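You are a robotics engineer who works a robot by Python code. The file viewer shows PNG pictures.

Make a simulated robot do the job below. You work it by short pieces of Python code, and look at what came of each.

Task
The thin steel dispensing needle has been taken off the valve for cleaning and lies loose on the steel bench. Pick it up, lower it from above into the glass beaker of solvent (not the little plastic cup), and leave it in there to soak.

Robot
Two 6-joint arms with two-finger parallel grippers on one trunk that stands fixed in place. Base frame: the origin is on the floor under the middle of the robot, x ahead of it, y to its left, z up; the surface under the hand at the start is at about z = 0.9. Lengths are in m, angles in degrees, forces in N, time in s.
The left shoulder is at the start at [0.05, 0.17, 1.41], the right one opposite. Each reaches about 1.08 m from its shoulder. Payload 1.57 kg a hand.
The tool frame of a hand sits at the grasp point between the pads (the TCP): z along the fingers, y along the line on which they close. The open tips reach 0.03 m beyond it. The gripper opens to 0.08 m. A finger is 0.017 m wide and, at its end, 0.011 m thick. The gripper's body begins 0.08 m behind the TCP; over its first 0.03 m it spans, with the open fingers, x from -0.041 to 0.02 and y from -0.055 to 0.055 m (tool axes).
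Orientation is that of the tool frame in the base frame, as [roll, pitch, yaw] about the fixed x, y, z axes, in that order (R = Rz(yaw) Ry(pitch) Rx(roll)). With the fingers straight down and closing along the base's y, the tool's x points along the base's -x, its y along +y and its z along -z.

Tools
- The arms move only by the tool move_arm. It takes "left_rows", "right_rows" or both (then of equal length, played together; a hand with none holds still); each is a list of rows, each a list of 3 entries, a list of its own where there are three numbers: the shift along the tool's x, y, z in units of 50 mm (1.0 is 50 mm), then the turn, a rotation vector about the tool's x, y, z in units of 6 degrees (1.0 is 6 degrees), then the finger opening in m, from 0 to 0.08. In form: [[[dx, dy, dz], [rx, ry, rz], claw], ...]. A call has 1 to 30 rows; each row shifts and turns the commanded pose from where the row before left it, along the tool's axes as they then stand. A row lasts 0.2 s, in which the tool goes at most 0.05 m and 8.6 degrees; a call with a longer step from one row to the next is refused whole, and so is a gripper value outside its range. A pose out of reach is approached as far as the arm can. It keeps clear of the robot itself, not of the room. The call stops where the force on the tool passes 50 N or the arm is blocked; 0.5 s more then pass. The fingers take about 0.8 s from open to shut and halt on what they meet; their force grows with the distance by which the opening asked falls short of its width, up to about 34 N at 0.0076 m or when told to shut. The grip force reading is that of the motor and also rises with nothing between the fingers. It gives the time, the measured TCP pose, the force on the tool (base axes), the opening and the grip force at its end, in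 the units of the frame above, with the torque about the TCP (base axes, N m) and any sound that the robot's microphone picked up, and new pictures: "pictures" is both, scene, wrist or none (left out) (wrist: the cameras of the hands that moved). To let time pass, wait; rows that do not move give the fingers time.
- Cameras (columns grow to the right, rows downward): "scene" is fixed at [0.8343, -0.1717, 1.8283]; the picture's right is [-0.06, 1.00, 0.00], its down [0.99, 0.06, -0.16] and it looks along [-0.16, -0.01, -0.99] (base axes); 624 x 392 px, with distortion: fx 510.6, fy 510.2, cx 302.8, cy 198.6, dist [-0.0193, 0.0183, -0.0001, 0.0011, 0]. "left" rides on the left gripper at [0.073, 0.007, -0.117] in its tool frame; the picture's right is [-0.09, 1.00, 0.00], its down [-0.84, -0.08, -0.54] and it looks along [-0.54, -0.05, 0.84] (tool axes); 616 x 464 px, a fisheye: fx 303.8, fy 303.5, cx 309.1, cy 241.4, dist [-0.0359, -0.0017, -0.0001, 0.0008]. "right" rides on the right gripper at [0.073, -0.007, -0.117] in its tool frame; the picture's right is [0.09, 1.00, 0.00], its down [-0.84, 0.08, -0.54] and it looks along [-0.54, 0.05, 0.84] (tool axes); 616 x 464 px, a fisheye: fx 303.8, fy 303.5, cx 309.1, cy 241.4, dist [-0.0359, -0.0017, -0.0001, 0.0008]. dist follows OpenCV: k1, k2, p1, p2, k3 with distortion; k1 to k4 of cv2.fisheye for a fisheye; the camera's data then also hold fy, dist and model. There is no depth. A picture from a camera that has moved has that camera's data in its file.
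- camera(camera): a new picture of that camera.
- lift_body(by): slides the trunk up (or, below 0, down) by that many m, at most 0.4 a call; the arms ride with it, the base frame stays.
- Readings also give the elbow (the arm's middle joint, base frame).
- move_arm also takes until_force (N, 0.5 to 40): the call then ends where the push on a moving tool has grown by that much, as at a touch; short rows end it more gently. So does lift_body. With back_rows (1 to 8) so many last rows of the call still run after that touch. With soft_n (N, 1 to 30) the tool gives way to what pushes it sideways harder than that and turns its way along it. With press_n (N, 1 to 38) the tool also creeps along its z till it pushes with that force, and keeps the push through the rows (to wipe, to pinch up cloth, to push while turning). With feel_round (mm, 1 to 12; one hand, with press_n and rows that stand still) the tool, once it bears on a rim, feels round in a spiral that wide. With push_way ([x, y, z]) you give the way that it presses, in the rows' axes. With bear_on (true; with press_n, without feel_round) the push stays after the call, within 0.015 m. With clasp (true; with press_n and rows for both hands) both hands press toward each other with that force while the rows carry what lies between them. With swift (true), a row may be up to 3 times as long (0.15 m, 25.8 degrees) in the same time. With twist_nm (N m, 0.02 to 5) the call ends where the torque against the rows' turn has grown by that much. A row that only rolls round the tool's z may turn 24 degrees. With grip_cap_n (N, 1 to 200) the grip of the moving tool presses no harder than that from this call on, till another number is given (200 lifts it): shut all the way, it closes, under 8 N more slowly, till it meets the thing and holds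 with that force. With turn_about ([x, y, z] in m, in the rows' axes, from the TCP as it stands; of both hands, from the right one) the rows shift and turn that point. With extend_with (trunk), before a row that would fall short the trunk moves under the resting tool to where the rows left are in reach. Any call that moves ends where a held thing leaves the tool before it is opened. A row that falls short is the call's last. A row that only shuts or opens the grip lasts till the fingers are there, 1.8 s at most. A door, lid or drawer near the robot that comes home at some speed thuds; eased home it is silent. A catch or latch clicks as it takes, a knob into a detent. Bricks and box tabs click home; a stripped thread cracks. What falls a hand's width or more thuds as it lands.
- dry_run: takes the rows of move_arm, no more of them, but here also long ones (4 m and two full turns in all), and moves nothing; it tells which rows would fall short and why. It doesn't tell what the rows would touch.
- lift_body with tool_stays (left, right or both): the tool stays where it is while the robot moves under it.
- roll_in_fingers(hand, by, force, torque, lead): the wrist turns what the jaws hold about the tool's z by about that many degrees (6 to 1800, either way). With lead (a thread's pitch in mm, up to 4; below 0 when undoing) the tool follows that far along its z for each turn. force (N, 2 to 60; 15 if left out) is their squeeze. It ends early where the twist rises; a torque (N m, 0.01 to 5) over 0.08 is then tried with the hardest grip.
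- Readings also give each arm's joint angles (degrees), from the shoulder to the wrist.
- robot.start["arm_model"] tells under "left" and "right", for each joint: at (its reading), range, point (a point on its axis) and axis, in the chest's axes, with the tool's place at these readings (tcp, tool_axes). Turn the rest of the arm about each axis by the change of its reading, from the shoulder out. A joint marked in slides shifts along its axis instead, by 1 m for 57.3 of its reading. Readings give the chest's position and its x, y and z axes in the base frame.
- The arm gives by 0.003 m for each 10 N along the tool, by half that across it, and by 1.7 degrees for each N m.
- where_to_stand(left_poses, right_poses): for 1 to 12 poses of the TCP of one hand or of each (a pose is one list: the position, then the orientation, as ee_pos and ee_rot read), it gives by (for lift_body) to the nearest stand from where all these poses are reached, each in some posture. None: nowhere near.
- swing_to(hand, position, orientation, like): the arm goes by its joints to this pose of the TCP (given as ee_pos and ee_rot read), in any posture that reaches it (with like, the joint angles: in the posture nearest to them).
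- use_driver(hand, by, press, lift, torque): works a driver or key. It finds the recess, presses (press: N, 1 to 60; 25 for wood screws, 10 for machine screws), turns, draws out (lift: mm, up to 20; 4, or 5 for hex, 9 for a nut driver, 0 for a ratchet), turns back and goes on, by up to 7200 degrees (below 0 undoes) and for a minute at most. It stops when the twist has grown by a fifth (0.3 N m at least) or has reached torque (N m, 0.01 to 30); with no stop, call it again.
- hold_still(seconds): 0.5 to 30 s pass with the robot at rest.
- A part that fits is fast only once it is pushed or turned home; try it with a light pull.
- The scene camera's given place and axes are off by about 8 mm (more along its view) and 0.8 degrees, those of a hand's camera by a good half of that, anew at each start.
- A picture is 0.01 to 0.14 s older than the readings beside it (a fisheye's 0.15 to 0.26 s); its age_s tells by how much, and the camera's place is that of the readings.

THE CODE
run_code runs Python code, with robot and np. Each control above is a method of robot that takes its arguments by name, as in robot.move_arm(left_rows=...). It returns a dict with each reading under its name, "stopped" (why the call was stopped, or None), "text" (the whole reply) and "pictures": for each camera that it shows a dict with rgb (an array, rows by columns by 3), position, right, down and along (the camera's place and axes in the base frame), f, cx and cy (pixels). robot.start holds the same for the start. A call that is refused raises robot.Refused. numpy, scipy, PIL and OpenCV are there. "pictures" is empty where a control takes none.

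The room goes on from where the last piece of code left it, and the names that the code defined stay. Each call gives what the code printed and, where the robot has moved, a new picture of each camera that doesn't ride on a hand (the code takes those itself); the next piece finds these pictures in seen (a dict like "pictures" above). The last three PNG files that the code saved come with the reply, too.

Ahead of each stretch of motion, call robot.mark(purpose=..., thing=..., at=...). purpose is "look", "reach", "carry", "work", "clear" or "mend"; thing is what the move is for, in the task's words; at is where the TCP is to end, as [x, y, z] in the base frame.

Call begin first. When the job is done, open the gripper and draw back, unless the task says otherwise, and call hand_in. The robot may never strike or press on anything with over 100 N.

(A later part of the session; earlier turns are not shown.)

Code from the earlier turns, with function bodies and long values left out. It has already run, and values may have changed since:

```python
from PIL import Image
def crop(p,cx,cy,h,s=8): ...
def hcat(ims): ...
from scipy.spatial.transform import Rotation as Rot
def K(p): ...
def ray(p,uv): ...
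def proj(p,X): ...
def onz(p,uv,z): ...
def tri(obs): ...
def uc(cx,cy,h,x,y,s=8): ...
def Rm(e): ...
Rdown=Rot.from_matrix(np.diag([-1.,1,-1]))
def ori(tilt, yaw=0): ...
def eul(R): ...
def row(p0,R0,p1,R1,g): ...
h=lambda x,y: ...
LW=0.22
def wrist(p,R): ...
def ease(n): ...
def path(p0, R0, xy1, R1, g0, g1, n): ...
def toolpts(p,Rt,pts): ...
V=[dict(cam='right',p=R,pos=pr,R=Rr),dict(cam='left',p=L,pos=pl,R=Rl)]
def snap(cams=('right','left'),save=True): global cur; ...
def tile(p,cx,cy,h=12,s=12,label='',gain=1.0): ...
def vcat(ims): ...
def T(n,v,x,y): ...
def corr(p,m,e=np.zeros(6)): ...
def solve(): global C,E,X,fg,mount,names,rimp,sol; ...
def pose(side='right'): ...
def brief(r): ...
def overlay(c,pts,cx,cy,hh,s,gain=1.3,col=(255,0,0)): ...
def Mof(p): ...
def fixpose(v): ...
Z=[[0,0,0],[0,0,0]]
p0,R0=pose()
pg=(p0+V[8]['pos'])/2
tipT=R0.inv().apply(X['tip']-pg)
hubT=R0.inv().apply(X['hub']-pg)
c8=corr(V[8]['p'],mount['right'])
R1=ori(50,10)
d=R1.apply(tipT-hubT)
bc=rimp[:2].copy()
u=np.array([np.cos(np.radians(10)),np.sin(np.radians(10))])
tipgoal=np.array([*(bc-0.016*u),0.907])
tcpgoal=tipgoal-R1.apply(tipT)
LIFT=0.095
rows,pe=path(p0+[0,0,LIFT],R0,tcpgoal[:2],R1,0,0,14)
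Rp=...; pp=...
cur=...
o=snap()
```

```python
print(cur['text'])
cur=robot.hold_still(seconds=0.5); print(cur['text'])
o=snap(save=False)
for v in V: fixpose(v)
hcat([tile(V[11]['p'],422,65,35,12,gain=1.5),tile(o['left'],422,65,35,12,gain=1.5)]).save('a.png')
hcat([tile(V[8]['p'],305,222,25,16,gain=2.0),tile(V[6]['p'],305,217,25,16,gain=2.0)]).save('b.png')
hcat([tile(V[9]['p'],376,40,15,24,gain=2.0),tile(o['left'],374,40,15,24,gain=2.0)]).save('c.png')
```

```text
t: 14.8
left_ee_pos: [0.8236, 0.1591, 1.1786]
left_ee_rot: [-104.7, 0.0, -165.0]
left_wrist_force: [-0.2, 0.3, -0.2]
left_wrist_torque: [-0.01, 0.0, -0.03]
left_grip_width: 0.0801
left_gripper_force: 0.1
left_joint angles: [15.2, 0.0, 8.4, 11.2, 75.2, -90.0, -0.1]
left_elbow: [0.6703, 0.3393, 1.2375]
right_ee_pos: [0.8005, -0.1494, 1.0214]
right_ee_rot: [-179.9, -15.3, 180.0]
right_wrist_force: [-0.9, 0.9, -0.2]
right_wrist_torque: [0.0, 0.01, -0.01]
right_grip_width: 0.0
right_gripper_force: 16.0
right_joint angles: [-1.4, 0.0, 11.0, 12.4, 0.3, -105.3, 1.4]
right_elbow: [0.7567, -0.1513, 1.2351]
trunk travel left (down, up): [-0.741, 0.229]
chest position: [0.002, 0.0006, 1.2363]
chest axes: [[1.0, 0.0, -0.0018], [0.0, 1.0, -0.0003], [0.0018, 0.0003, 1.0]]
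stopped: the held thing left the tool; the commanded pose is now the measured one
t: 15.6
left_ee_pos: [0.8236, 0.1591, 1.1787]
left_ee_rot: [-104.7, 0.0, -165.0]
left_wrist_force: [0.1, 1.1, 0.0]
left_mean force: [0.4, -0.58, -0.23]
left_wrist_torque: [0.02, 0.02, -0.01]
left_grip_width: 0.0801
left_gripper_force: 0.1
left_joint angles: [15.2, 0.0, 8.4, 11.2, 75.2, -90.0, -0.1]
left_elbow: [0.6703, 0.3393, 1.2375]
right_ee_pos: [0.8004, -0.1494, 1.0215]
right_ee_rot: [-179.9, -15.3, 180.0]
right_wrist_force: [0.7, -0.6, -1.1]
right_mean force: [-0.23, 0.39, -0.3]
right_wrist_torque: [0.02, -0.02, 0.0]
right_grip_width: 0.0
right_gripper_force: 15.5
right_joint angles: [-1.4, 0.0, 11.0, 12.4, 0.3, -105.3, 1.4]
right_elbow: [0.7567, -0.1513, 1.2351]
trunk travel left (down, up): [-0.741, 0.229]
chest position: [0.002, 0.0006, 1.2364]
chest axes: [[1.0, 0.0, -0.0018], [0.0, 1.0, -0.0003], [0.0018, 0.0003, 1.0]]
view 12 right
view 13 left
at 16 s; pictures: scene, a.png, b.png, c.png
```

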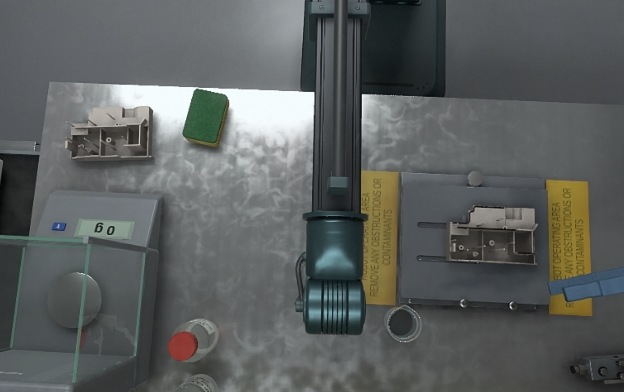

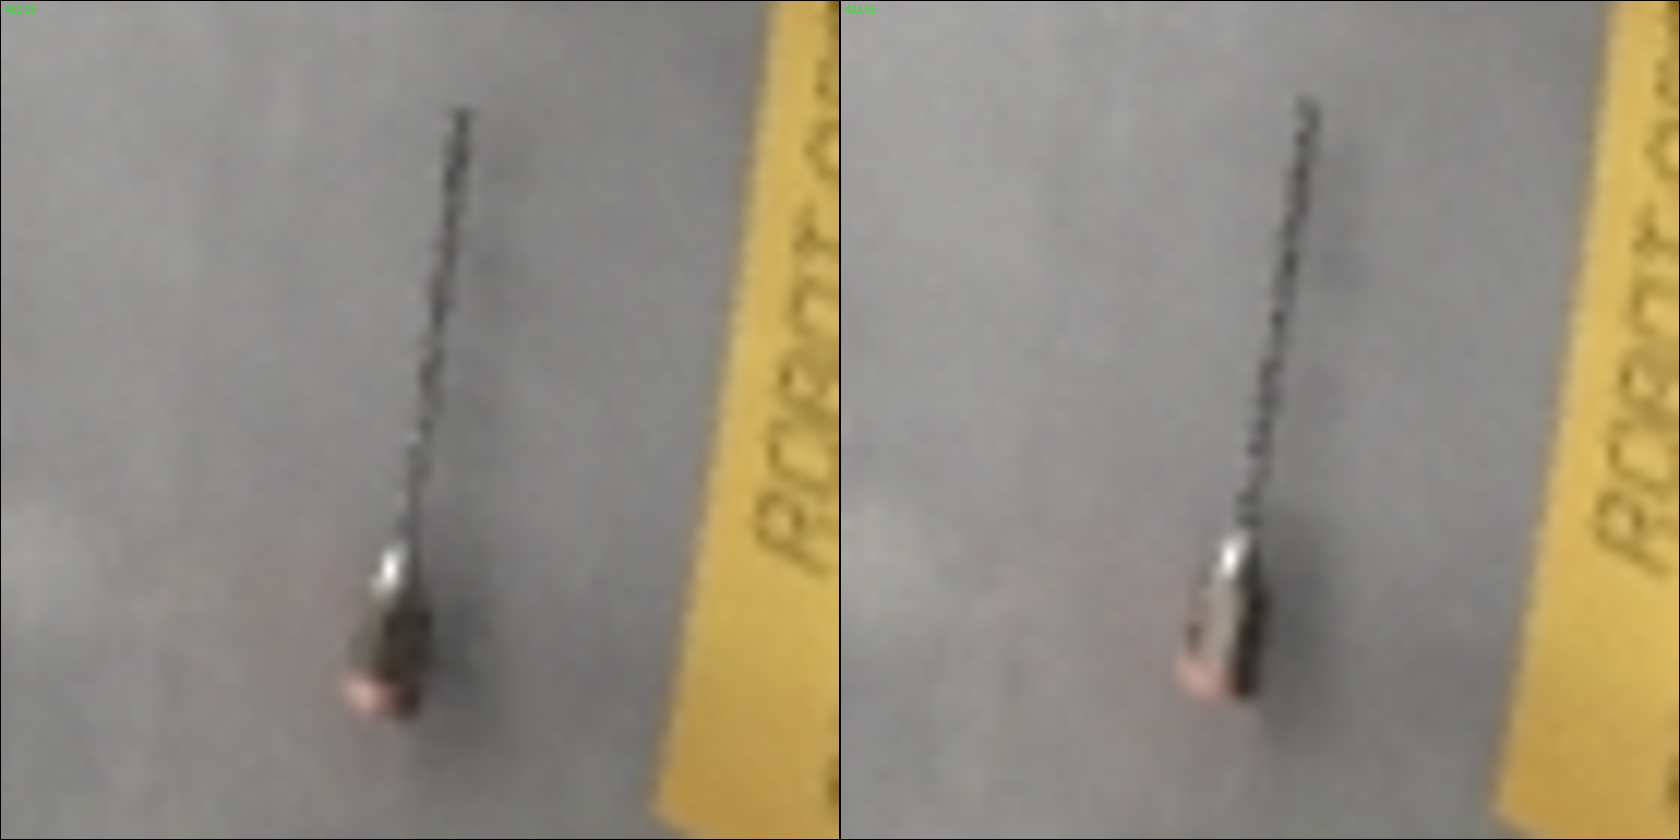

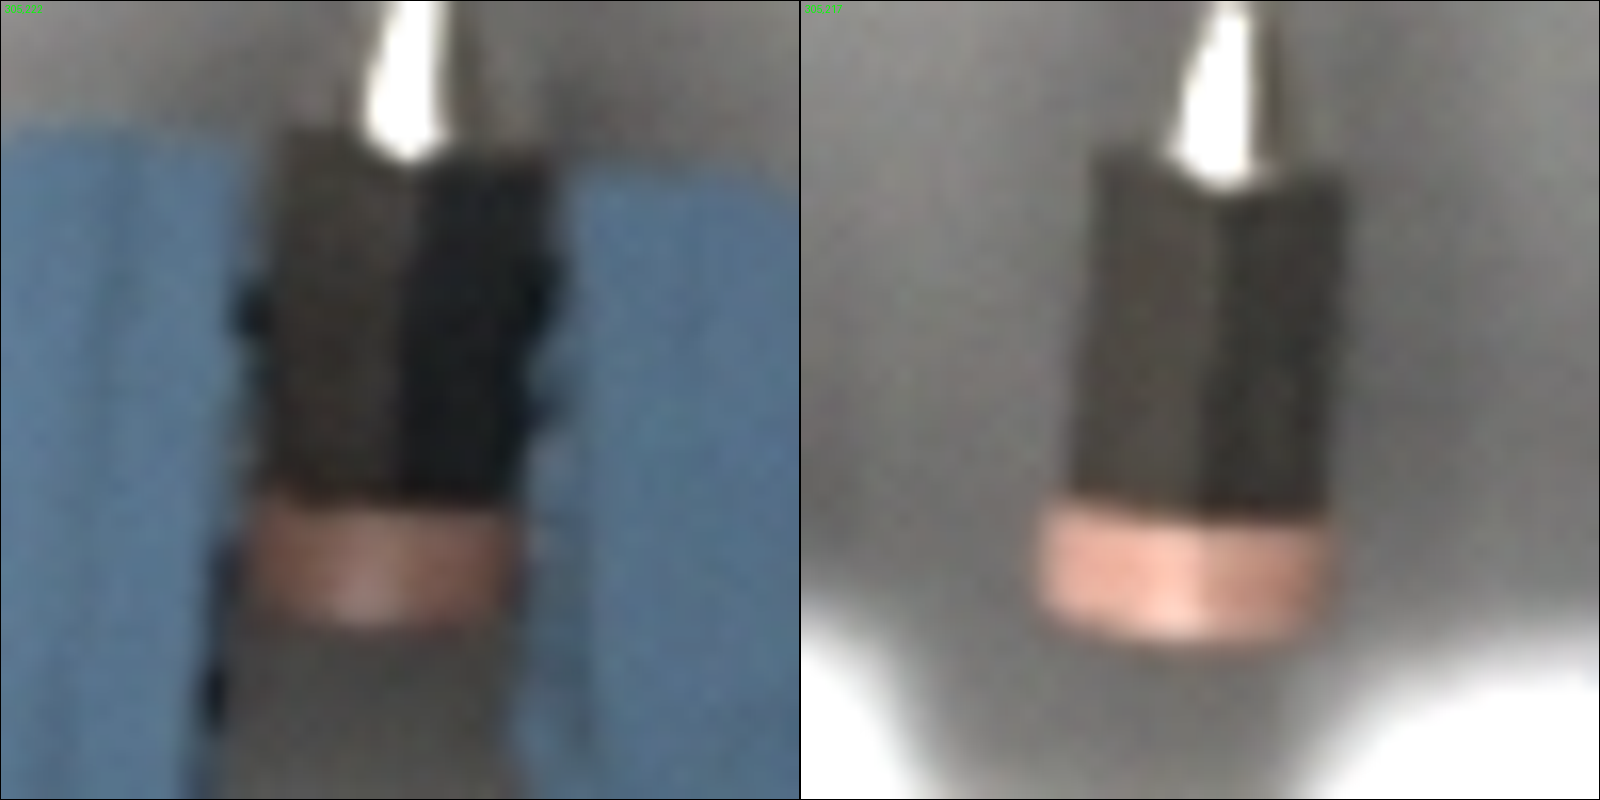

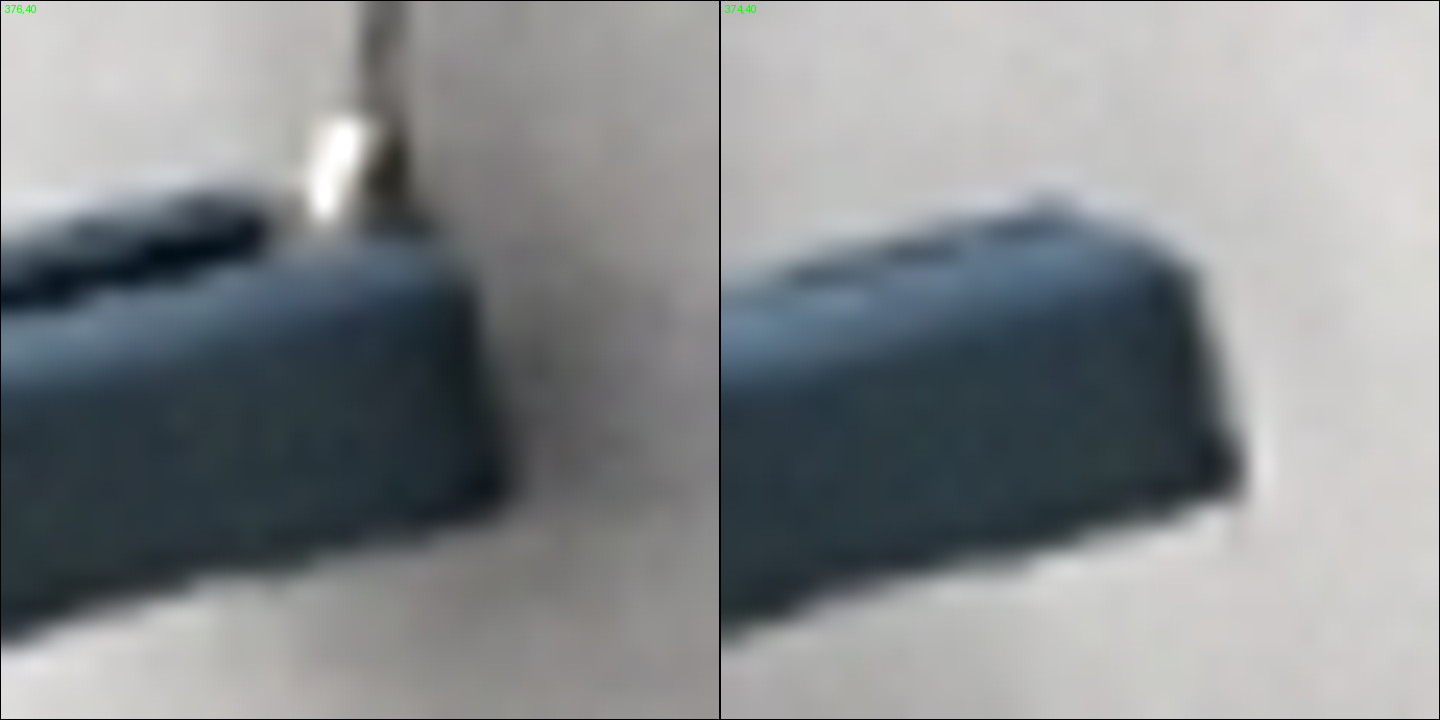

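```python
cl=corr(V[13]['p'],mount['left']); c11=corr(V[11]['p'],mount['left'])
print(onz(c11,uc(422,65,35,462,105,12),0.9029),onz(c11,uc(422,65,35,382,697,12),0.9072))
tip2=onz(cl,uc(422,65,35,1309-840,97,12),0.9029); hub2=onz(cl,uc(422,65,35,1217-840,680,12),0.9072)
print(tip2,hub2,np.linalg.norm(tip2-hub2),np.degrees(np.arctan2(*(hub2-tip2)[[1,0]])))
cr=corr(V[12]['p'],mount['right']); print(proj(cr,[tip2,hub2]))
o2=robot.camera(camera='left')
print(o2['text'])
hcat([overlay(cr,np.array([tip2,hub2]),305,225,60,7,gain=1.2),tile(o2['pictures']['left'],422,65,35,12,gain=1.5)]).save('a.png')
```

```text
[ 0.7874 -0.1612  0.9029] [ 0.8748 -0.1573  0.9072]
[ 0.786  -0.1598  0.9029] [ 0.8729 -0.159   0.9072] 0.0870759114269724 0.5598206776408927
[[292.2973 184.2374]
 [286.0053 281.3736]]
taken
at 16 s; pictures: a.png
```

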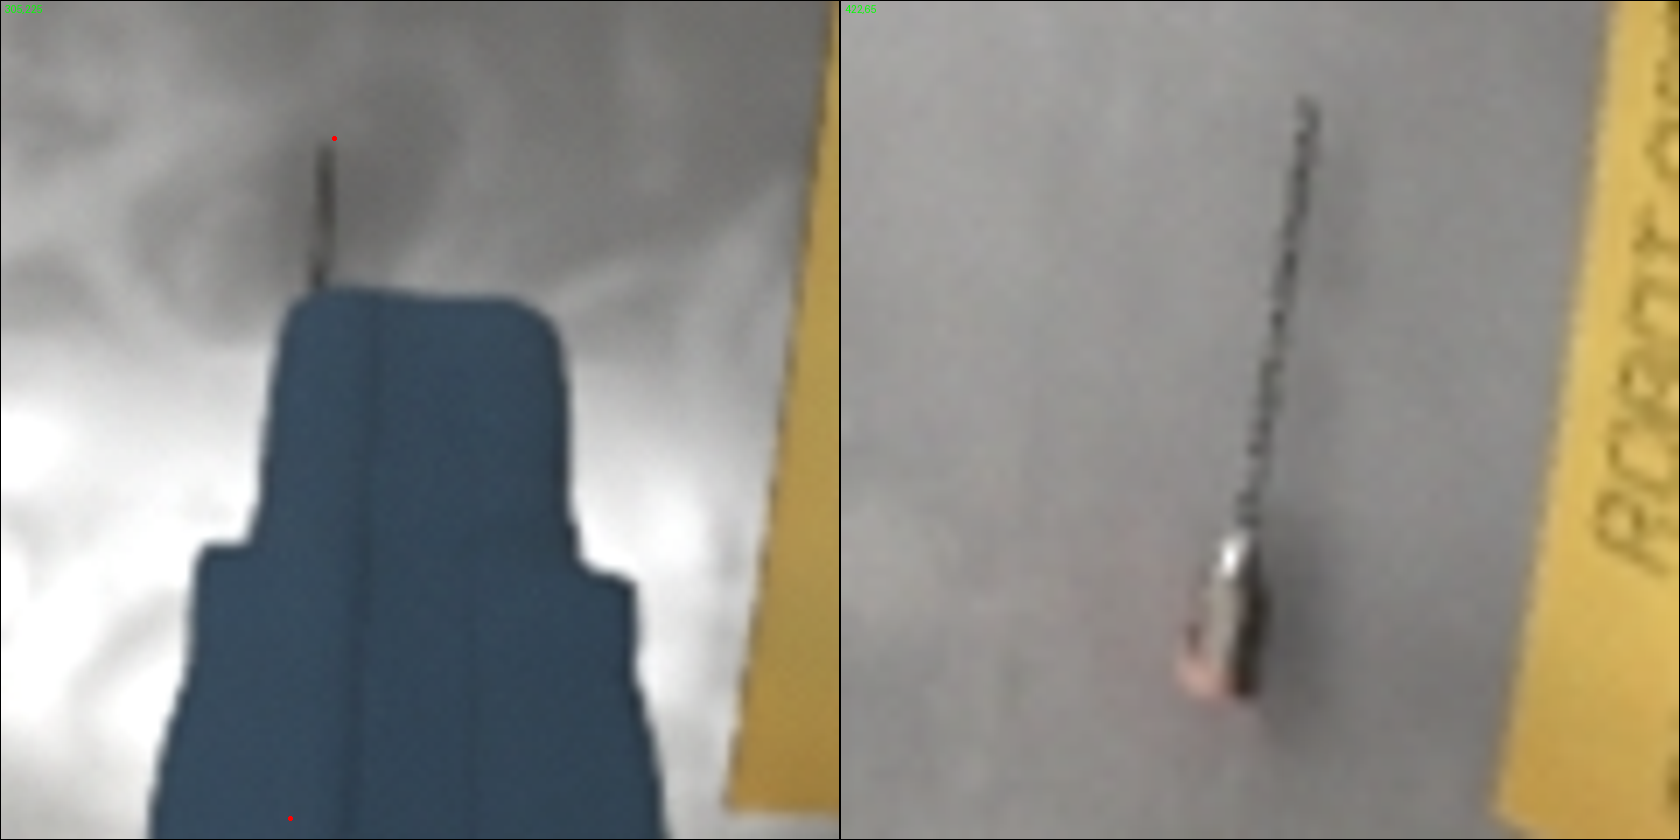

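```python
p0,R0=pose(); pl0,Rl0=pose('left')
RL2=Rot.from_euler('z',15,degrees=True)*Rot.from_euler('x',-90,degrees=True)*Rdown
lrows,pe=path(pl0,Rl0,(wrist(pl0,Rl0)+RL2.apply([0,0,LW]))[:2],RL2,0.08,0.08,6)
rrows,pe2=path(p0,R0,[0.8615,-0.160],ori(0,0.6),0,0.028,6)
t=robot.dry_run(left_rows=lrows,right_rows=rrows)['text'];print(pe,pe2,t)
if t.startswith('every'):
    robot.mark(purpose='mend',thing='dispensing needle',at=[0.8615,-0.160,0.930])
    cur=robot.move_arm(left_rows=lrows,right_rows=rrows); brief(cur)
    cur=robot.lift_body(by=-(cur['right_ee_pos'][2]-0.946)); brief(cur)
    cur=robot.hold_still(seconds=0.5); brief(cur)
    o=snap(save=False)
    for v in V: fixpose(v)
    uv=proj(corr(o['left'],mount['left']),hub2)[0].astype(int)
    hcat([tile(o['right'],305,160,100,5,gain=1.2),tile(o['left'],int(uv[0]),int(uv[1])-22,40,10,gain=1.5)]).save('a.png')
    Image.fromarray(o['left']['rgb']).resize((1232,928),Image.LANCZOS).save('b.png')
```

```text
[0.8255 0.1521 1.2345] [ 0.8615 -0.16    1.0137] every row is in reach
{'t': 17.8, 'stopped': None, 'right_ee_pos': [0.8603, -0.1618, 1.0139], 'right_ee_rot': [179.8, -0.2, -179.5], 'right_wrist_force': [-0.3, 0.7, 0.1], 'right_grip_width': 0.0278, 'right_gripper_force': 0.0, 'left_ee_pos': [0.8244, 0.1514, 1.2335], 'left_wrist_force': [1.1, -0.7, -0.4]}
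{'t': 19.2, 'stopped': None, 'right_ee_pos': [0.8598, -0.162, 0.9454], 'right_ee_rot': [179.8, -0.2, -179.5], 'right_wrist_force': [0.1, 0.5, -0.2], 'right_grip_width': 0.0278, 'right_gripper_force': 0.0, 'left_ee_pos': [0.8238, 0.1518, 1.166], 'left_wrist_force': [-0.3, -0.2, 0.5]}
{'t': 19.7, 'stopped': None, 'right_ee_pos': [0.8601, -0.1617, 0.9453], 'right_ee_rot': [179.8, -0.2, -179.5], 'right_wrist_force': [-0.2, 0.0, 0.1], 'right_grip_width': 0.0278, 'right_gripper_force': 0.0, 'left_ee_pos': [0.8242, 0.1518, 1.1658], 'left_wrist_force': [0.8, 0.0, -0.6]}
view 14 right
view 15 left
at 20 s; pictures: scene, a.png, b.png
```

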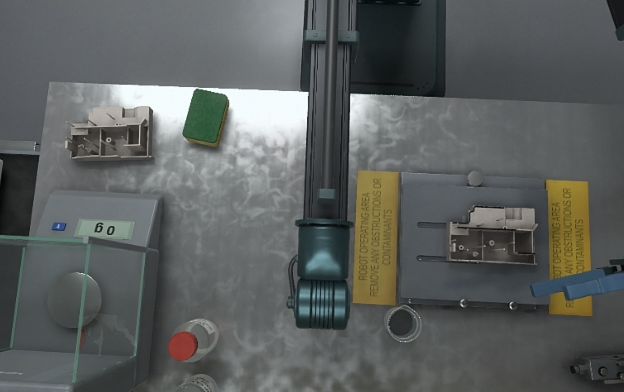

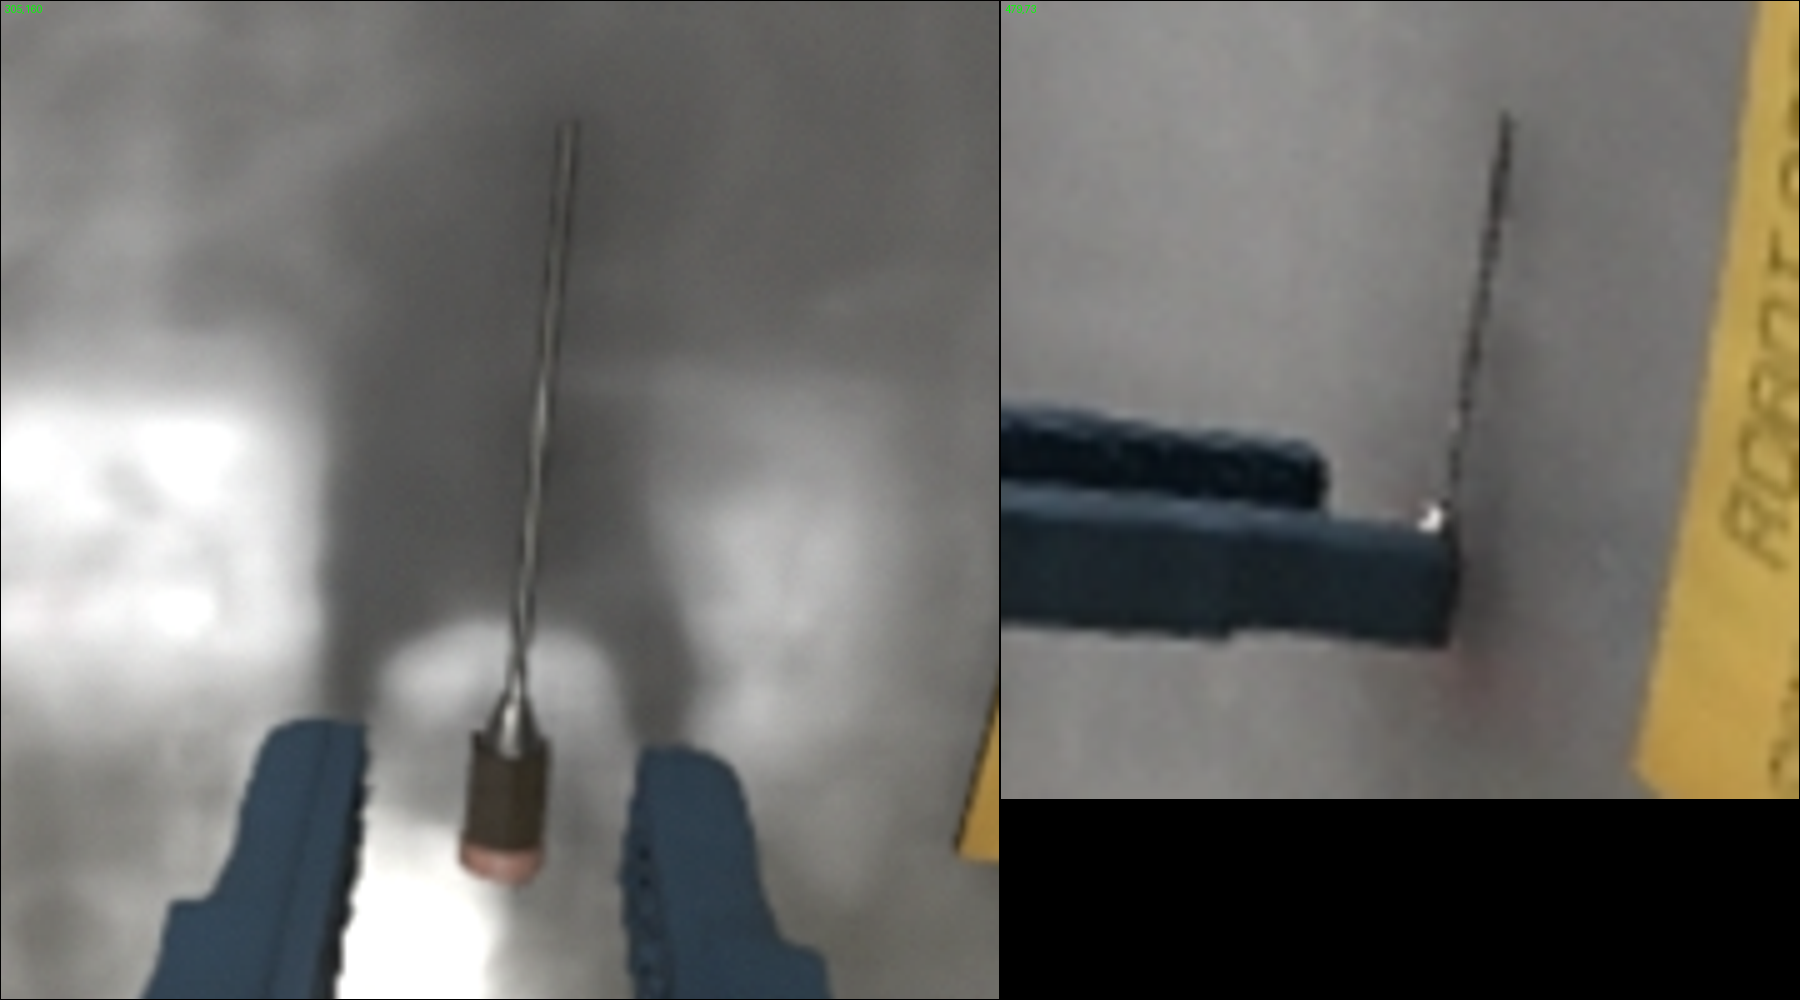

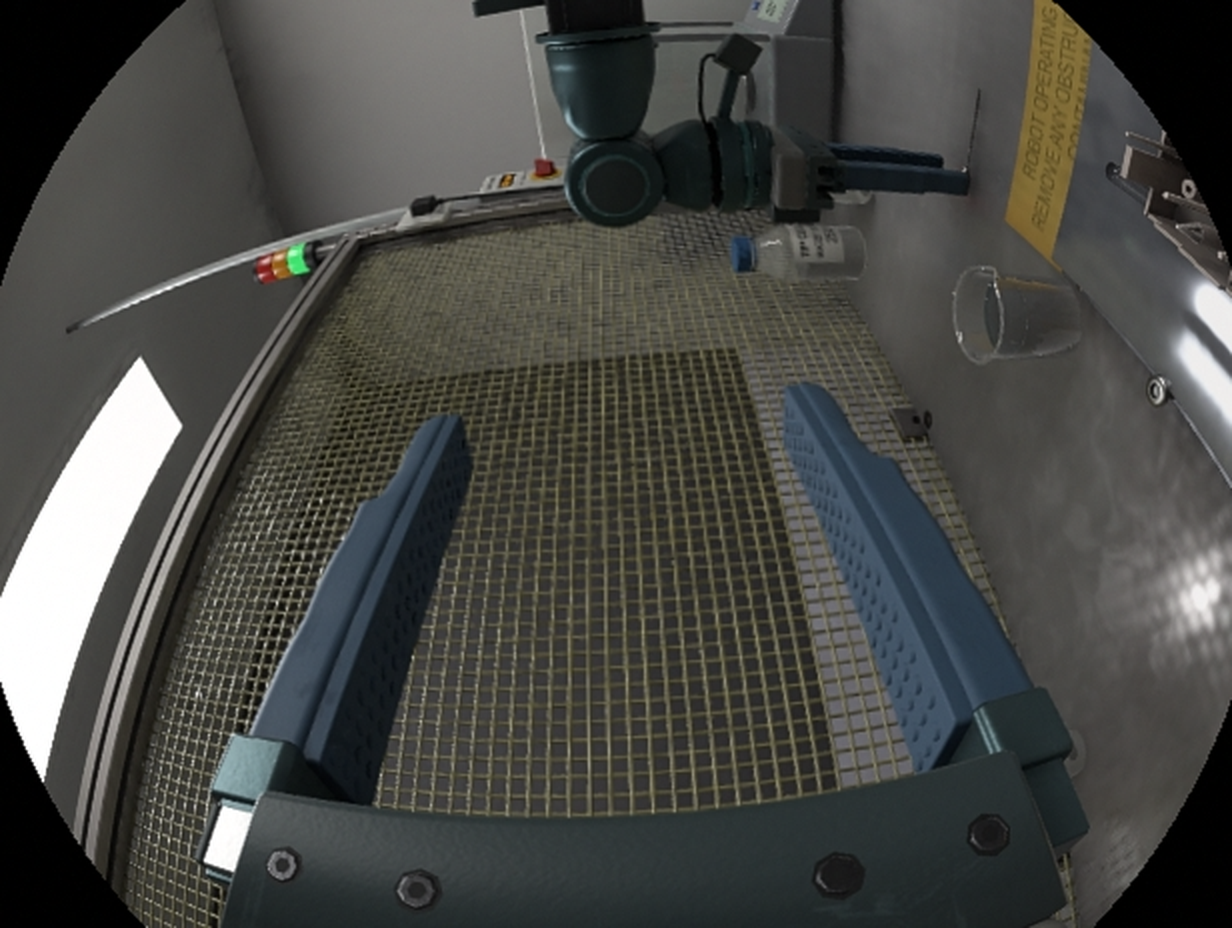

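```python
cr=corr(V[14]['p'],mount['right'])
t3=onz(cr,uc(305,160,100,569,120,5),0.9029); s3=onz(cr,uc(305,160,100,512,736,5),0.9062); h3=onz(cr,uc(305,160,100,502,858,5),0.9072)
for n,x in dict(tip=t3,sh=s3,hub=h3).items(): print(n,x,V[14]['R'].inv().apply(x-V[14]['pos']))
print(V[14]['pos'])
```

```text
tip [ 0.7877 -0.1615  0.9029] [0.0722 0.0008 0.0426]
sh [ 0.8579 -0.1604  0.9062] [0.002  0.0013 0.0391]
hub [ 0.8737 -0.1601  0.9072] [-0.0138  0.0015  0.038 ]
[ 0.8601 -0.1618  0.9453]
at 20 s; pictures: none, as the robot has not moved
```

```python
robot.mark(purpose='mend',thing='dispensing needle',at=[0.860,-0.1617,0.9298])
cur=robot.lift_body(by=-0.0156,until_force=3); brief(cur)
if cur['right_ee_pos'][2]<0.9315 and cur['right_wrist_force'][2]<6:
    cur=robot.move_arm(right_rows=[Z+[0.0]]*2); brief(cur)
    o=snap(save=False); a=tile(o['right'],305,170,100,4,gain=1.2); a2=tile(o['left'],475,72,40,10,gain=1.5)
    if cur['right_grip_width']<0.0115:
        cur=robot.lift_body(by=0.015); brief(cur)
        o=snap(save=False); b=tile(o['right'],305,170,100,4,gain=1.2); b2=tile(o['left'],475,72,40,10,gain=1.5)
        hcat([a,b]).save('a.png');hcat([a2,b2]).save('b.png')
    else: hcat([a,a2]).save('a.png')
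for v in V: fixpose(v)
```

```text
{'t': 21.5, 'stopped': None, 'right_ee_pos': [0.8595, -0.1607, 0.929], 'right_ee_rot': [179.8, -0.2, -179.5], 'right_wrist_force': [-0.2, 0.6, -0.7], 'right_grip_width': 0.0278, 'right_gripper_force': 0.2, 'left_ee_pos': [0.8251, 0.152, 1.1512], 'left_wrist_force': [0.0, 0.7, -0.5]}
{'t': 23.2, 'stopped': None, 'right_ee_pos': [0.8599, -0.1609, 0.929], 'right_ee_rot': [179.9, -0.1, -179.5], 'right_wrist_force': [0.0, -0.6, 0.4], 'right_grip_width': 0.0093, 'right_gripper_force': 18.5, 'left_ee_pos': [0.8251, 0.152, 1.1512], 'left_wrist_force': [0.6, -0.6, -0.9]}
view 16 right
view 17 left
{'t': 24.0, 'stopped': None, 'right_ee_pos': [0.8597, -0.1601, 0.9473], 'right_ee_rot': [179.9, -0.1, -179.5], 'right_wrist_force': [-0.2, -0.7, -0.2], 'right_grip_width': 0.0093, 'right_gripper_force': 18.5, 'left_ee_pos': [0.8238, 0.1513, 1.1659], 'left_wrist_force': [-1.0, -0.1, 0.6]}
view 18 right
view 19 left
at 24 s; pictures: scene, a.png, b.png
```

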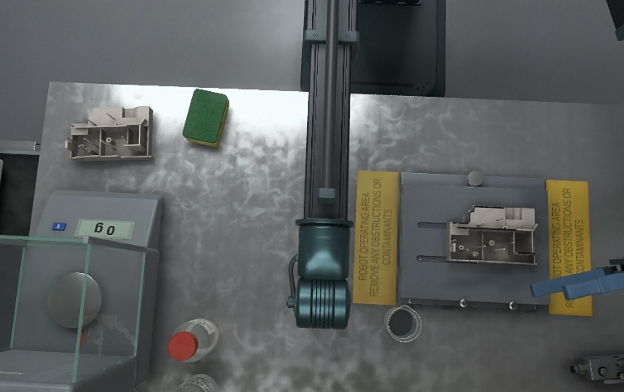

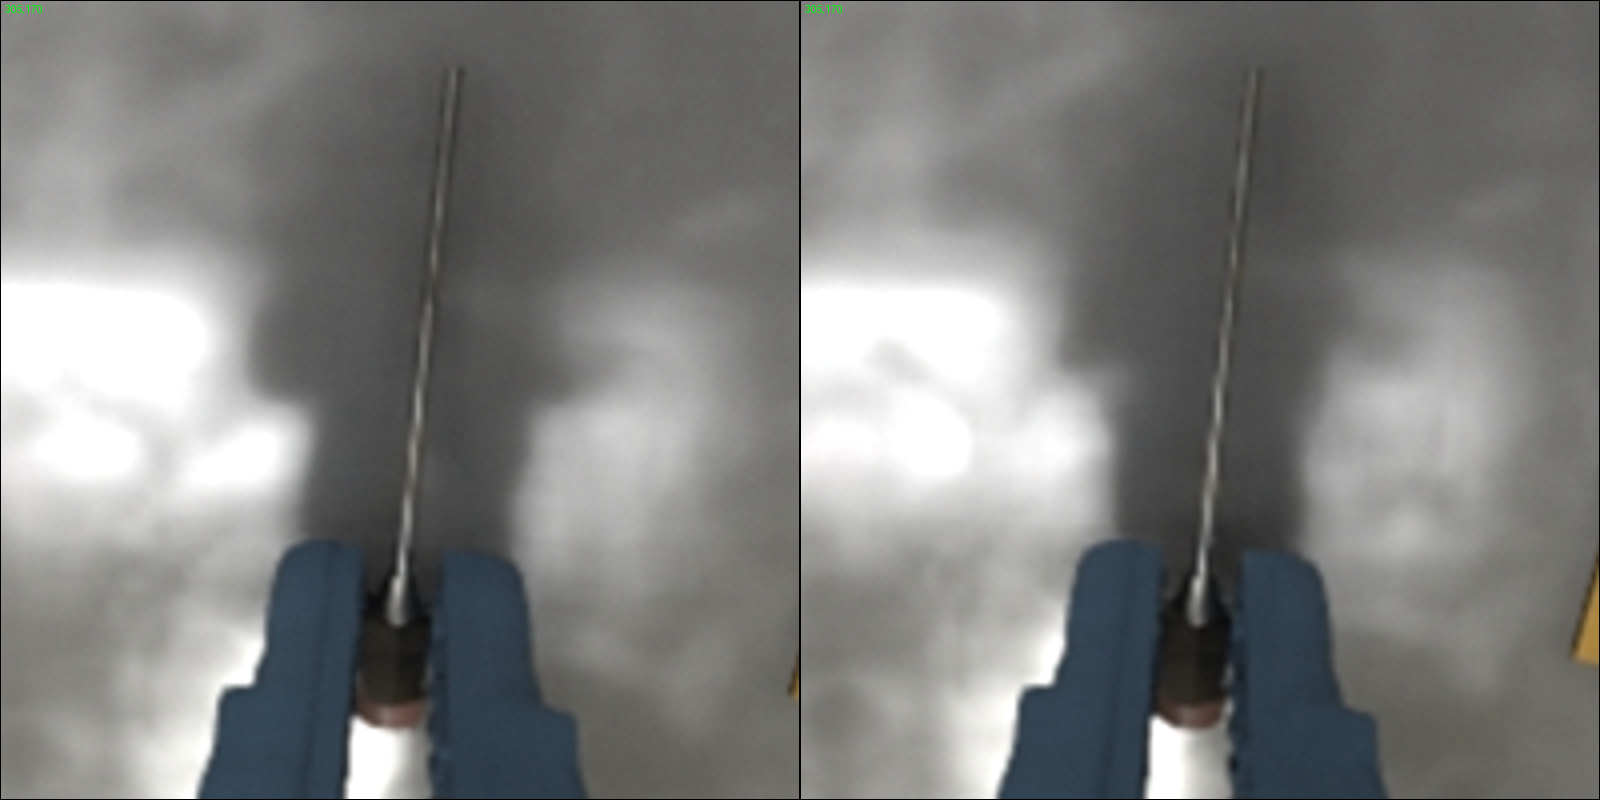

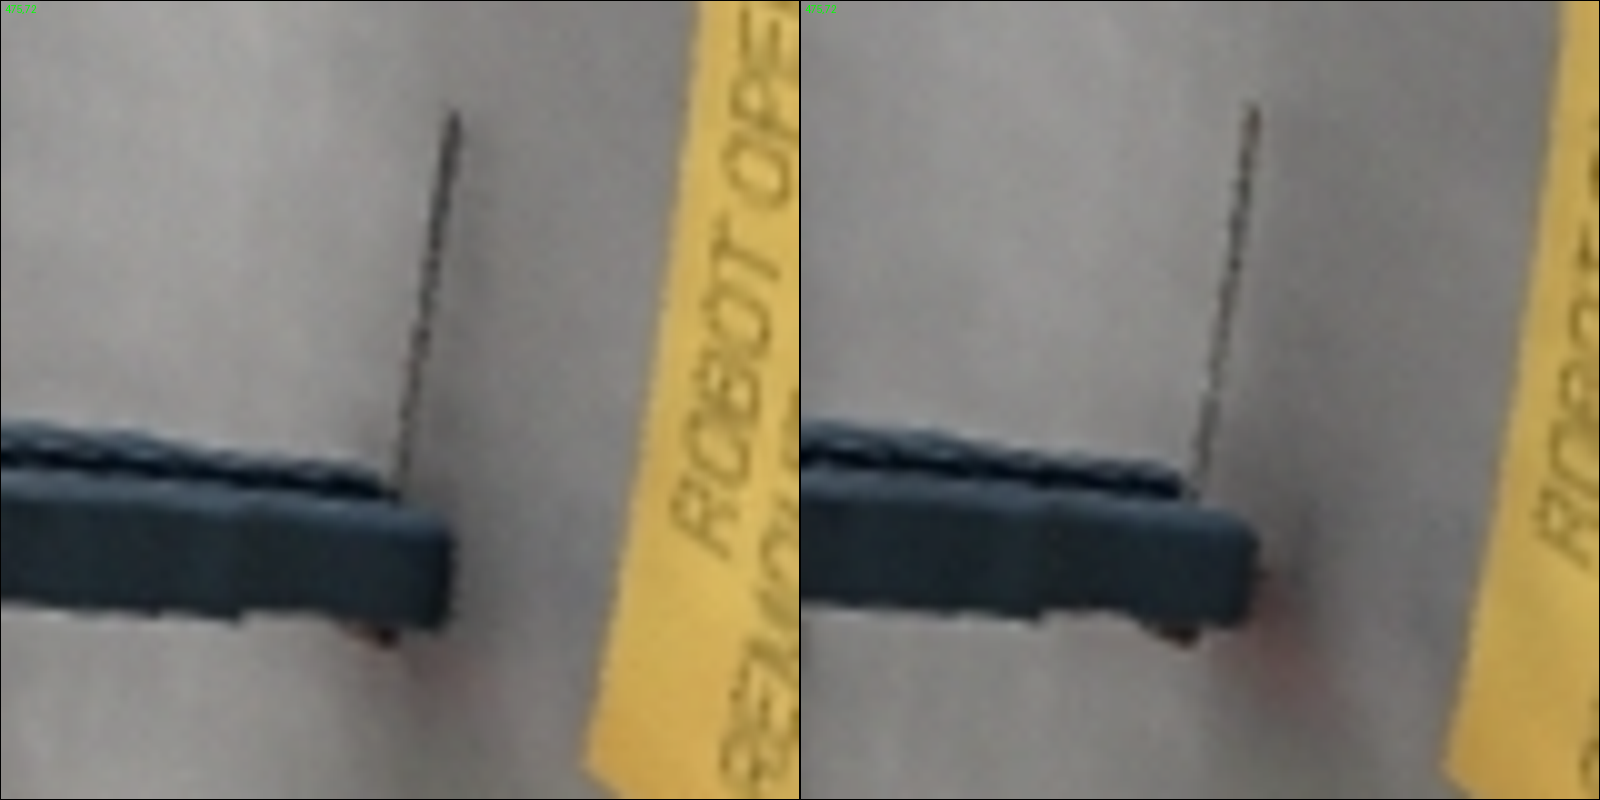

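```python
v=V[16]; cr=corr(v['p'],mount['right']); cl=corr(V[17]['p'],mount['left'])
tipuv=uc(305,170,100,455,67,4)
Xt,e=tri([(cr,tipuv),(cl,uc(475,72,40,455,108,10))]); print(Xt,e,v['R'].inv().apply(Xt-v['pos']),v['R'].inv().apply(onz(cr,tipuv,0.9029)-v['pos']),v['pos'])
tipT=np.array([0.0722,0.0,0.0266]); hubT=np.array([-0.0138,0,0.0223])
c15=corr(V[15]['p'],mount['left'])
hs=[]
for uv in [h(731,33),h(762,48),h(745,73),h(714,55)]:
    o_,d_=ray(c15,uv); x=o_+d_*(-0.155-o_[1])/d_[1]; hs.append(V[14]['R'].inv().apply(x-V[14]['pos']))
hs=np.array(hs);print(hs)
YAW=15; R1=ori(66,YAW); d=R1.apply(tipT-hubT); print('lean',np.degrees(np.arccos(-d[2]/np.linalg.norm(d))))
u=np.array([np.cos(np.radians(YAW)),np.sin(np.radians(YAW))])
tipgoal=np.array([*(bc-0.016*u),0.907]); tcpgoal=tipgoal-R1.apply(tipT); p0,R0=pose()
print('tcp',tcpgoal,'hub',tcpgoal+R1.apply(hubT),'wrist',wrist(tcpgoal,R1),wrist(p0,R0))
print('housing',tcpgoal+R1.apply(hs))
fc=tcpgoal+R1.apply([[0.0085,s*0.019,z] for s in(-1,1) for z in (0.028,0.015,0.0)]);print(fc,np.linalg.norm(fc[:,:2]-bc,axis=1))
LIFT=0.018
rows,pe=path(p0+[0,0,LIFT],R0,tcpgoal[:2],R1,0,0,14)
pp,Rp=p0+[0,0,LIFT],R0
for r_ in rows:
    pp=pp+Rp.apply(np.array(r_[0])*0.05); Rp=Rp*Rot.from_rotvec(np.radians(np.array(r_[1])*6)); t=pp+Rp.apply(tipT); f=pp+Rp.apply([0.0085,0.016,0.03])
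    print(t,round(np.linalg.norm(t[:2]-bc),3),f,round(np.linalg.norm(f[:2]-bc),3))
print(robot.dry_run(right_rows=rows)['text'])
```

```text
[ 0.7874 -0.1622  0.9041] [0.0005, 0.0005] [0.0721 0.0003 0.0261] [0.0715 0.0004 0.0273] [ 0.8595 -0.1621  0.9302]
[[ 0.0959  0.0078 -0.1402]
 [ 0.0857  0.0077 -0.121 ]
 [ 0.0678  0.0076 -0.1324]
 [ 0.0805  0.0078 -0.1515]]
lean 21.13759477388825
tcp [ 0.8869 -0.0245  0.9838] hub [ 0.912  -0.0178  0.9873] wrist [ 0.6928 -0.0765  1.0733] [ 0.8601 -0.1605  1.1673]
housing [[ 0.7235 -0.0602  0.9532]
 [ 0.7445 -0.0547  0.9547]
 [ 0.7414 -0.0556  0.9757]
 [ 0.7195 -0.0613  0.9719]]
[[ 0.9132 -0.0372  0.9646]
 [ 0.9017 -0.0402  0.9699]
 [ 0.8885 -0.0438  0.976 ]
 [ 0.9033 -0.0005  0.9646]
 [ 0.8919 -0.0035  0.9699]
 [ 0.8786 -0.0071  0.976 ]] [0.022  0.019  0.0238 0.022  0.019  0.0238]
[ 0.7915 -0.157   0.9362] 0.172 [ 0.855  -0.1399  0.9353] 0.126
[ 0.7977 -0.1513  0.9329] 0.164 [ 0.8609 -0.1335  0.9359] 0.118
[ 0.8057 -0.1438  0.93  ] 0.153 [ 0.8683 -0.1251  0.9379] 0.107
[ 0.8154 -0.1346  0.9285] 0.14 [ 0.8767 -0.115   0.9421] 0.096
[ 0.8261 -0.1239  0.9292] 0.125 [ 0.8854 -0.1033  0.949 ] 0.083
[ 0.8372 -0.112   0.9327] 0.109 [ 0.8936 -0.0906  0.9589] 0.069
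[ 0.848  -0.0992  0.9393] 0.092 [ 0.9008 -0.0771  0.9717] 0.055
[ 0.8579 -0.086   0.9487] 0.076 [ 0.9064 -0.0633  0.9869] 0.043
[ 0.8662 -0.0729  0.9605] 0.06 [ 0.91   -0.0498  1.0039] 0.031
[ 0.8727 -0.0603  0.9739] 0.046 [ 0.9115 -0.0371  1.0216] 0.021
[ 0.8772 -0.0488  0.9876] 0.034 [ 0.9113 -0.0255  1.0388] 0.014
[ 0.88   -0.0389  1.0005] 0.024 [ 0.9098 -0.0157  1.0544] 0.014
[ 0.8814 -0.0311  1.0114] 0.019 [ 0.9077 -0.008   1.0671] 0.017
[ 0.882  -0.0258  1.019 ] 0.016 [ 0.9059 -0.0029  1.0759] 0.021
every row is in reach
at 24 s; pictures: scene
```

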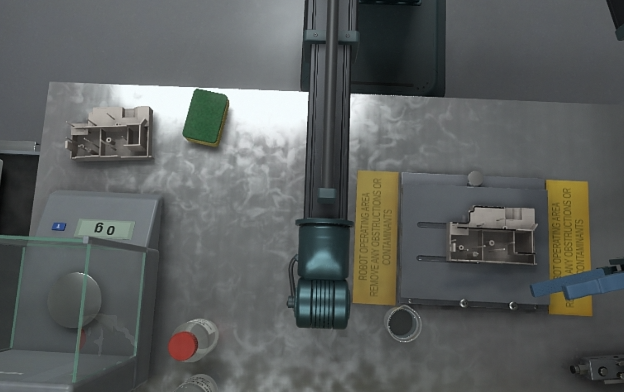

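```python
YAW=13; R1=ori(70,YAW); u=np.array([np.cos(np.radians(YAW)),np.sin(np.radians(YAW))])
tipgoal=np.array([*(bc-0.016*u),0.9075]); tcpgoal=tipgoal-R1.apply(tipT)
p0,R0=pose(); p0=(p0+V[18]['pos']+np.array([0.8597,-0.1615,0.945]))/3
rows,pe=path(p0+[0,0,0.02],R0,tcpgoal[:2],R1,0,0,14)
t=robot.dry_run(right_rows=rows)['text'];print(tcpgoal,pe,t)
if t.startswith('every'):
    robot.mark(purpose='carry',thing='dispensing needle',at=[float(x) for x in tcpgoal])
    cur=robot.lift_body(by=0.02); brief(cur)
    if cur['stopped'] is None and cur['right_grip_width']>0.007:
        cur=robot.move_arm(right_rows=rows+[Z+[0.0]]); brief(cur)
    o=snap()
    for v in V: fixpose(v)
```

```text
[ 0.8816 -0.0254  0.9844] [ 0.8816 -0.0254  1.1108] every row is in reach
{'t': 24.9, 'stopped': None, 'right_ee_pos': [0.8594, -0.1616, 0.9651], 'right_ee_rot': [179.9, -0.1, -179.5], 'right_wrist_force': [0.1, -0.3, -0.2], 'right_grip_width': 0.0093, 'right_gripper_force': 19.2, 'left_ee_pos': [0.8254, 0.1514, 1.1857], 'left_wrist_force': [0.0, 0.2, -0.8]}
{'t': 28.0, 'stopped': None, 'right_ee_pos': [0.8817, -0.026, 1.1097], 'right_ee_rot': [-178.9, 70.1, -165.9], 'right_wrist_force': [-0.4, 0.3, 0.3], 'right_grip_width': 0.0093, 'right_gripper_force': 18.6, 'left_ee_pos': [0.8251, 0.1515, 1.186], 'left_wrist_force': [-0.8, -0.9, 0.4]}
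view 20 right
view 21 left
at 28 s; pictures: scene, right.png, left.png
```

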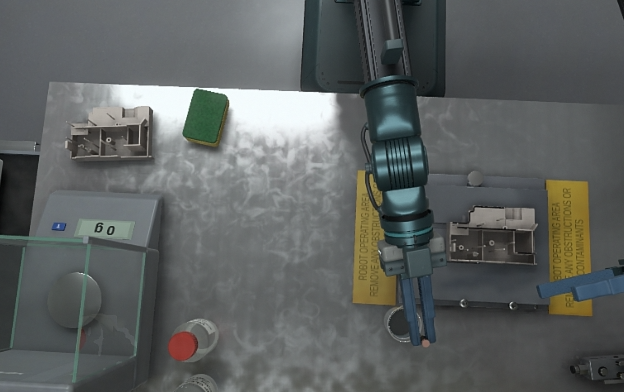

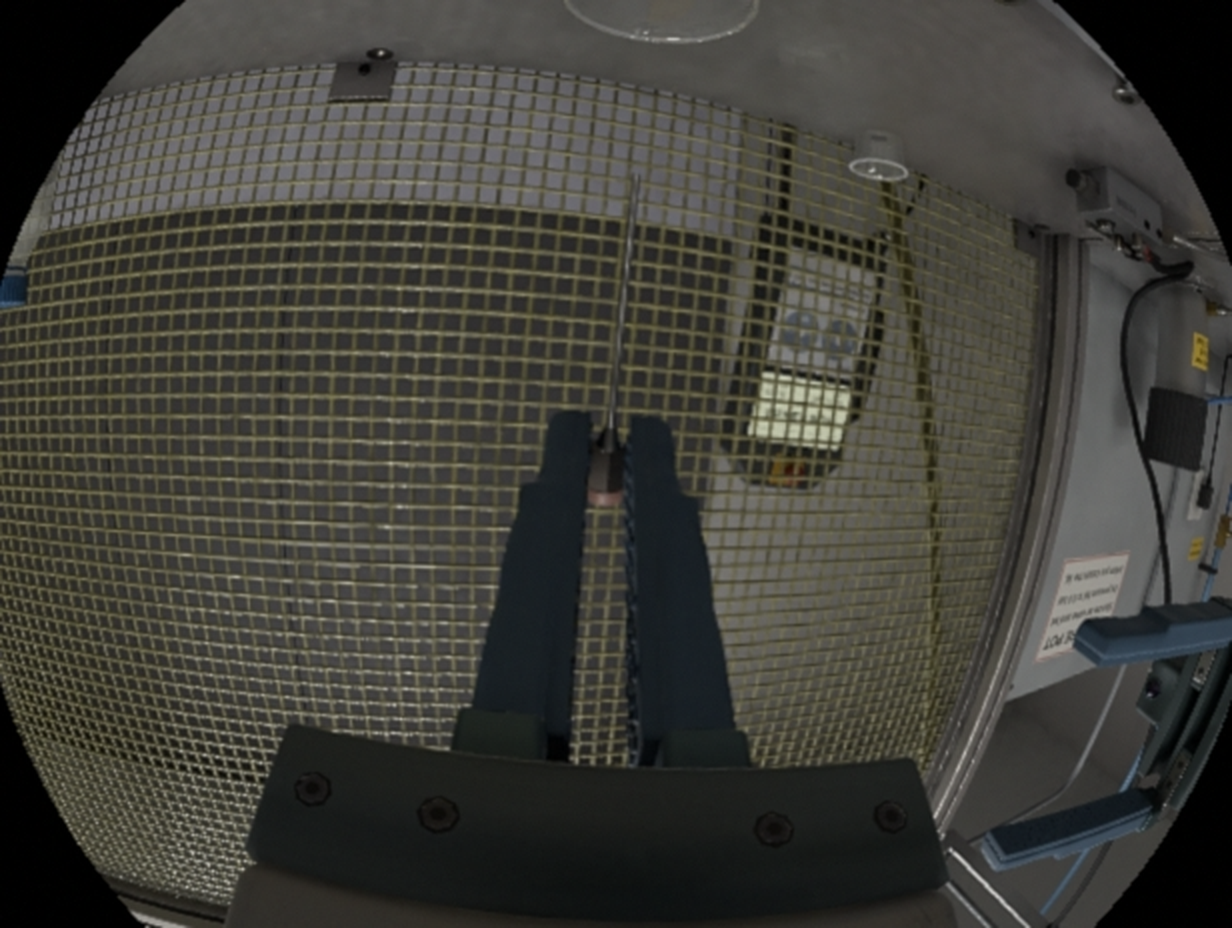

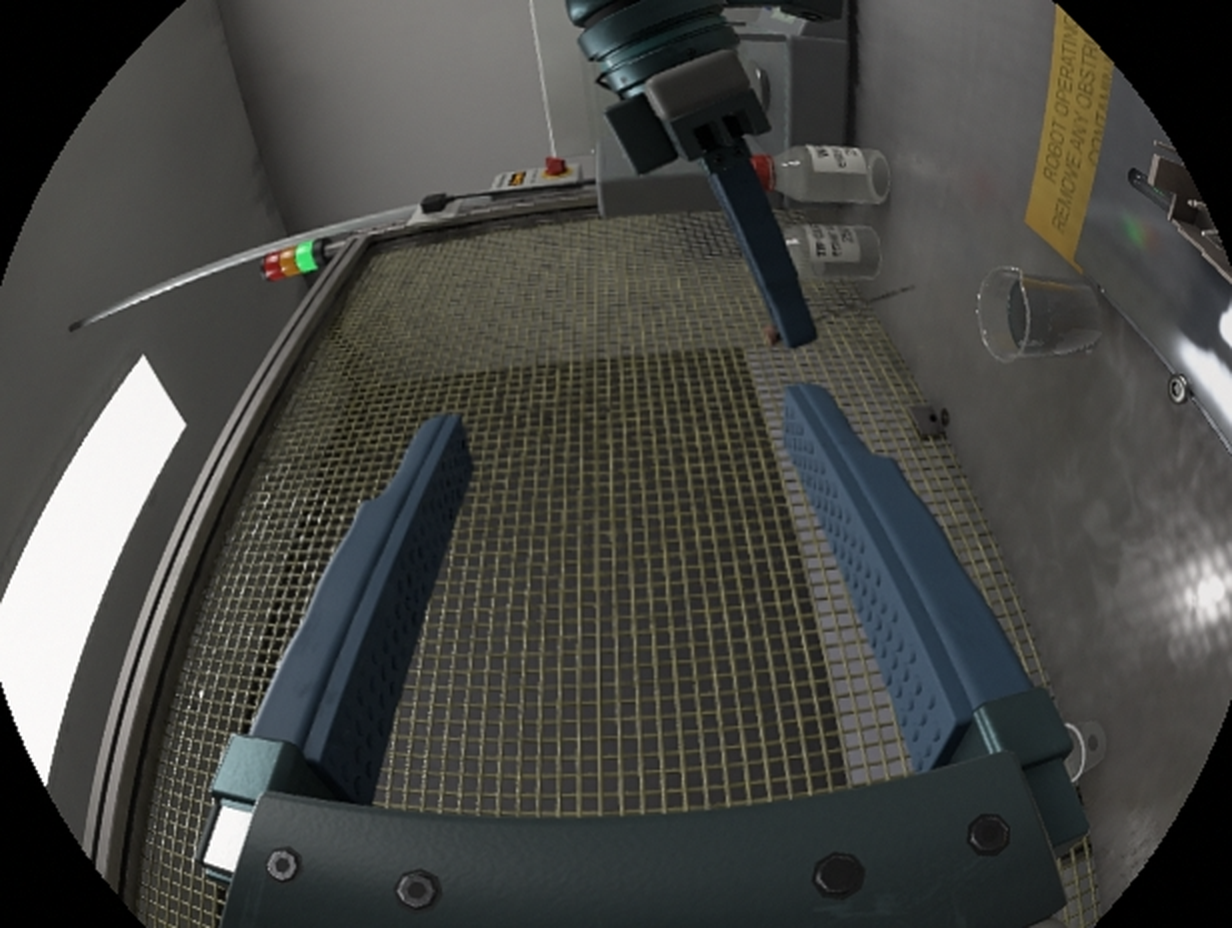

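```python
def ring(r,z,n=36,c=None):
    c=bc if c is None else c
    a=np.linspace(0,2*np.pi,n,endpoint=False); return np.stack([c[0]+r*np.cos(a),c[1]+r*np.sin(a),z+0*a],1)
def check(ir,il):
    cr=corr(V[ir]['p'],mount['right']); cl=corr(V[il]['p'],mount['left'])
    t=V[ir]['pos']+V[ir]['R'].apply(tipT); print('tip',t,'rel',t[:2]-bc)
    return cr,cl,t
cr,cl,t=check(20,21)
pts=np.vstack([ring(rimp[3],rimp[2]),ring(0.025,0.902),[t,[t[0],t[1],0.968],[t[0],t[1],0.9075]]])
overlay(cl,pts,480,155,80,7,gain=1.6).save('a.png')
overlay(cr,pts,325,60,60,7,gain=1.6).save('b.png')
```

```text
tip [ 0.8821 -0.0264  1.0316] rel [-0.0154 -0.0047]
at 28 s; pictures: a.png, b.png
```

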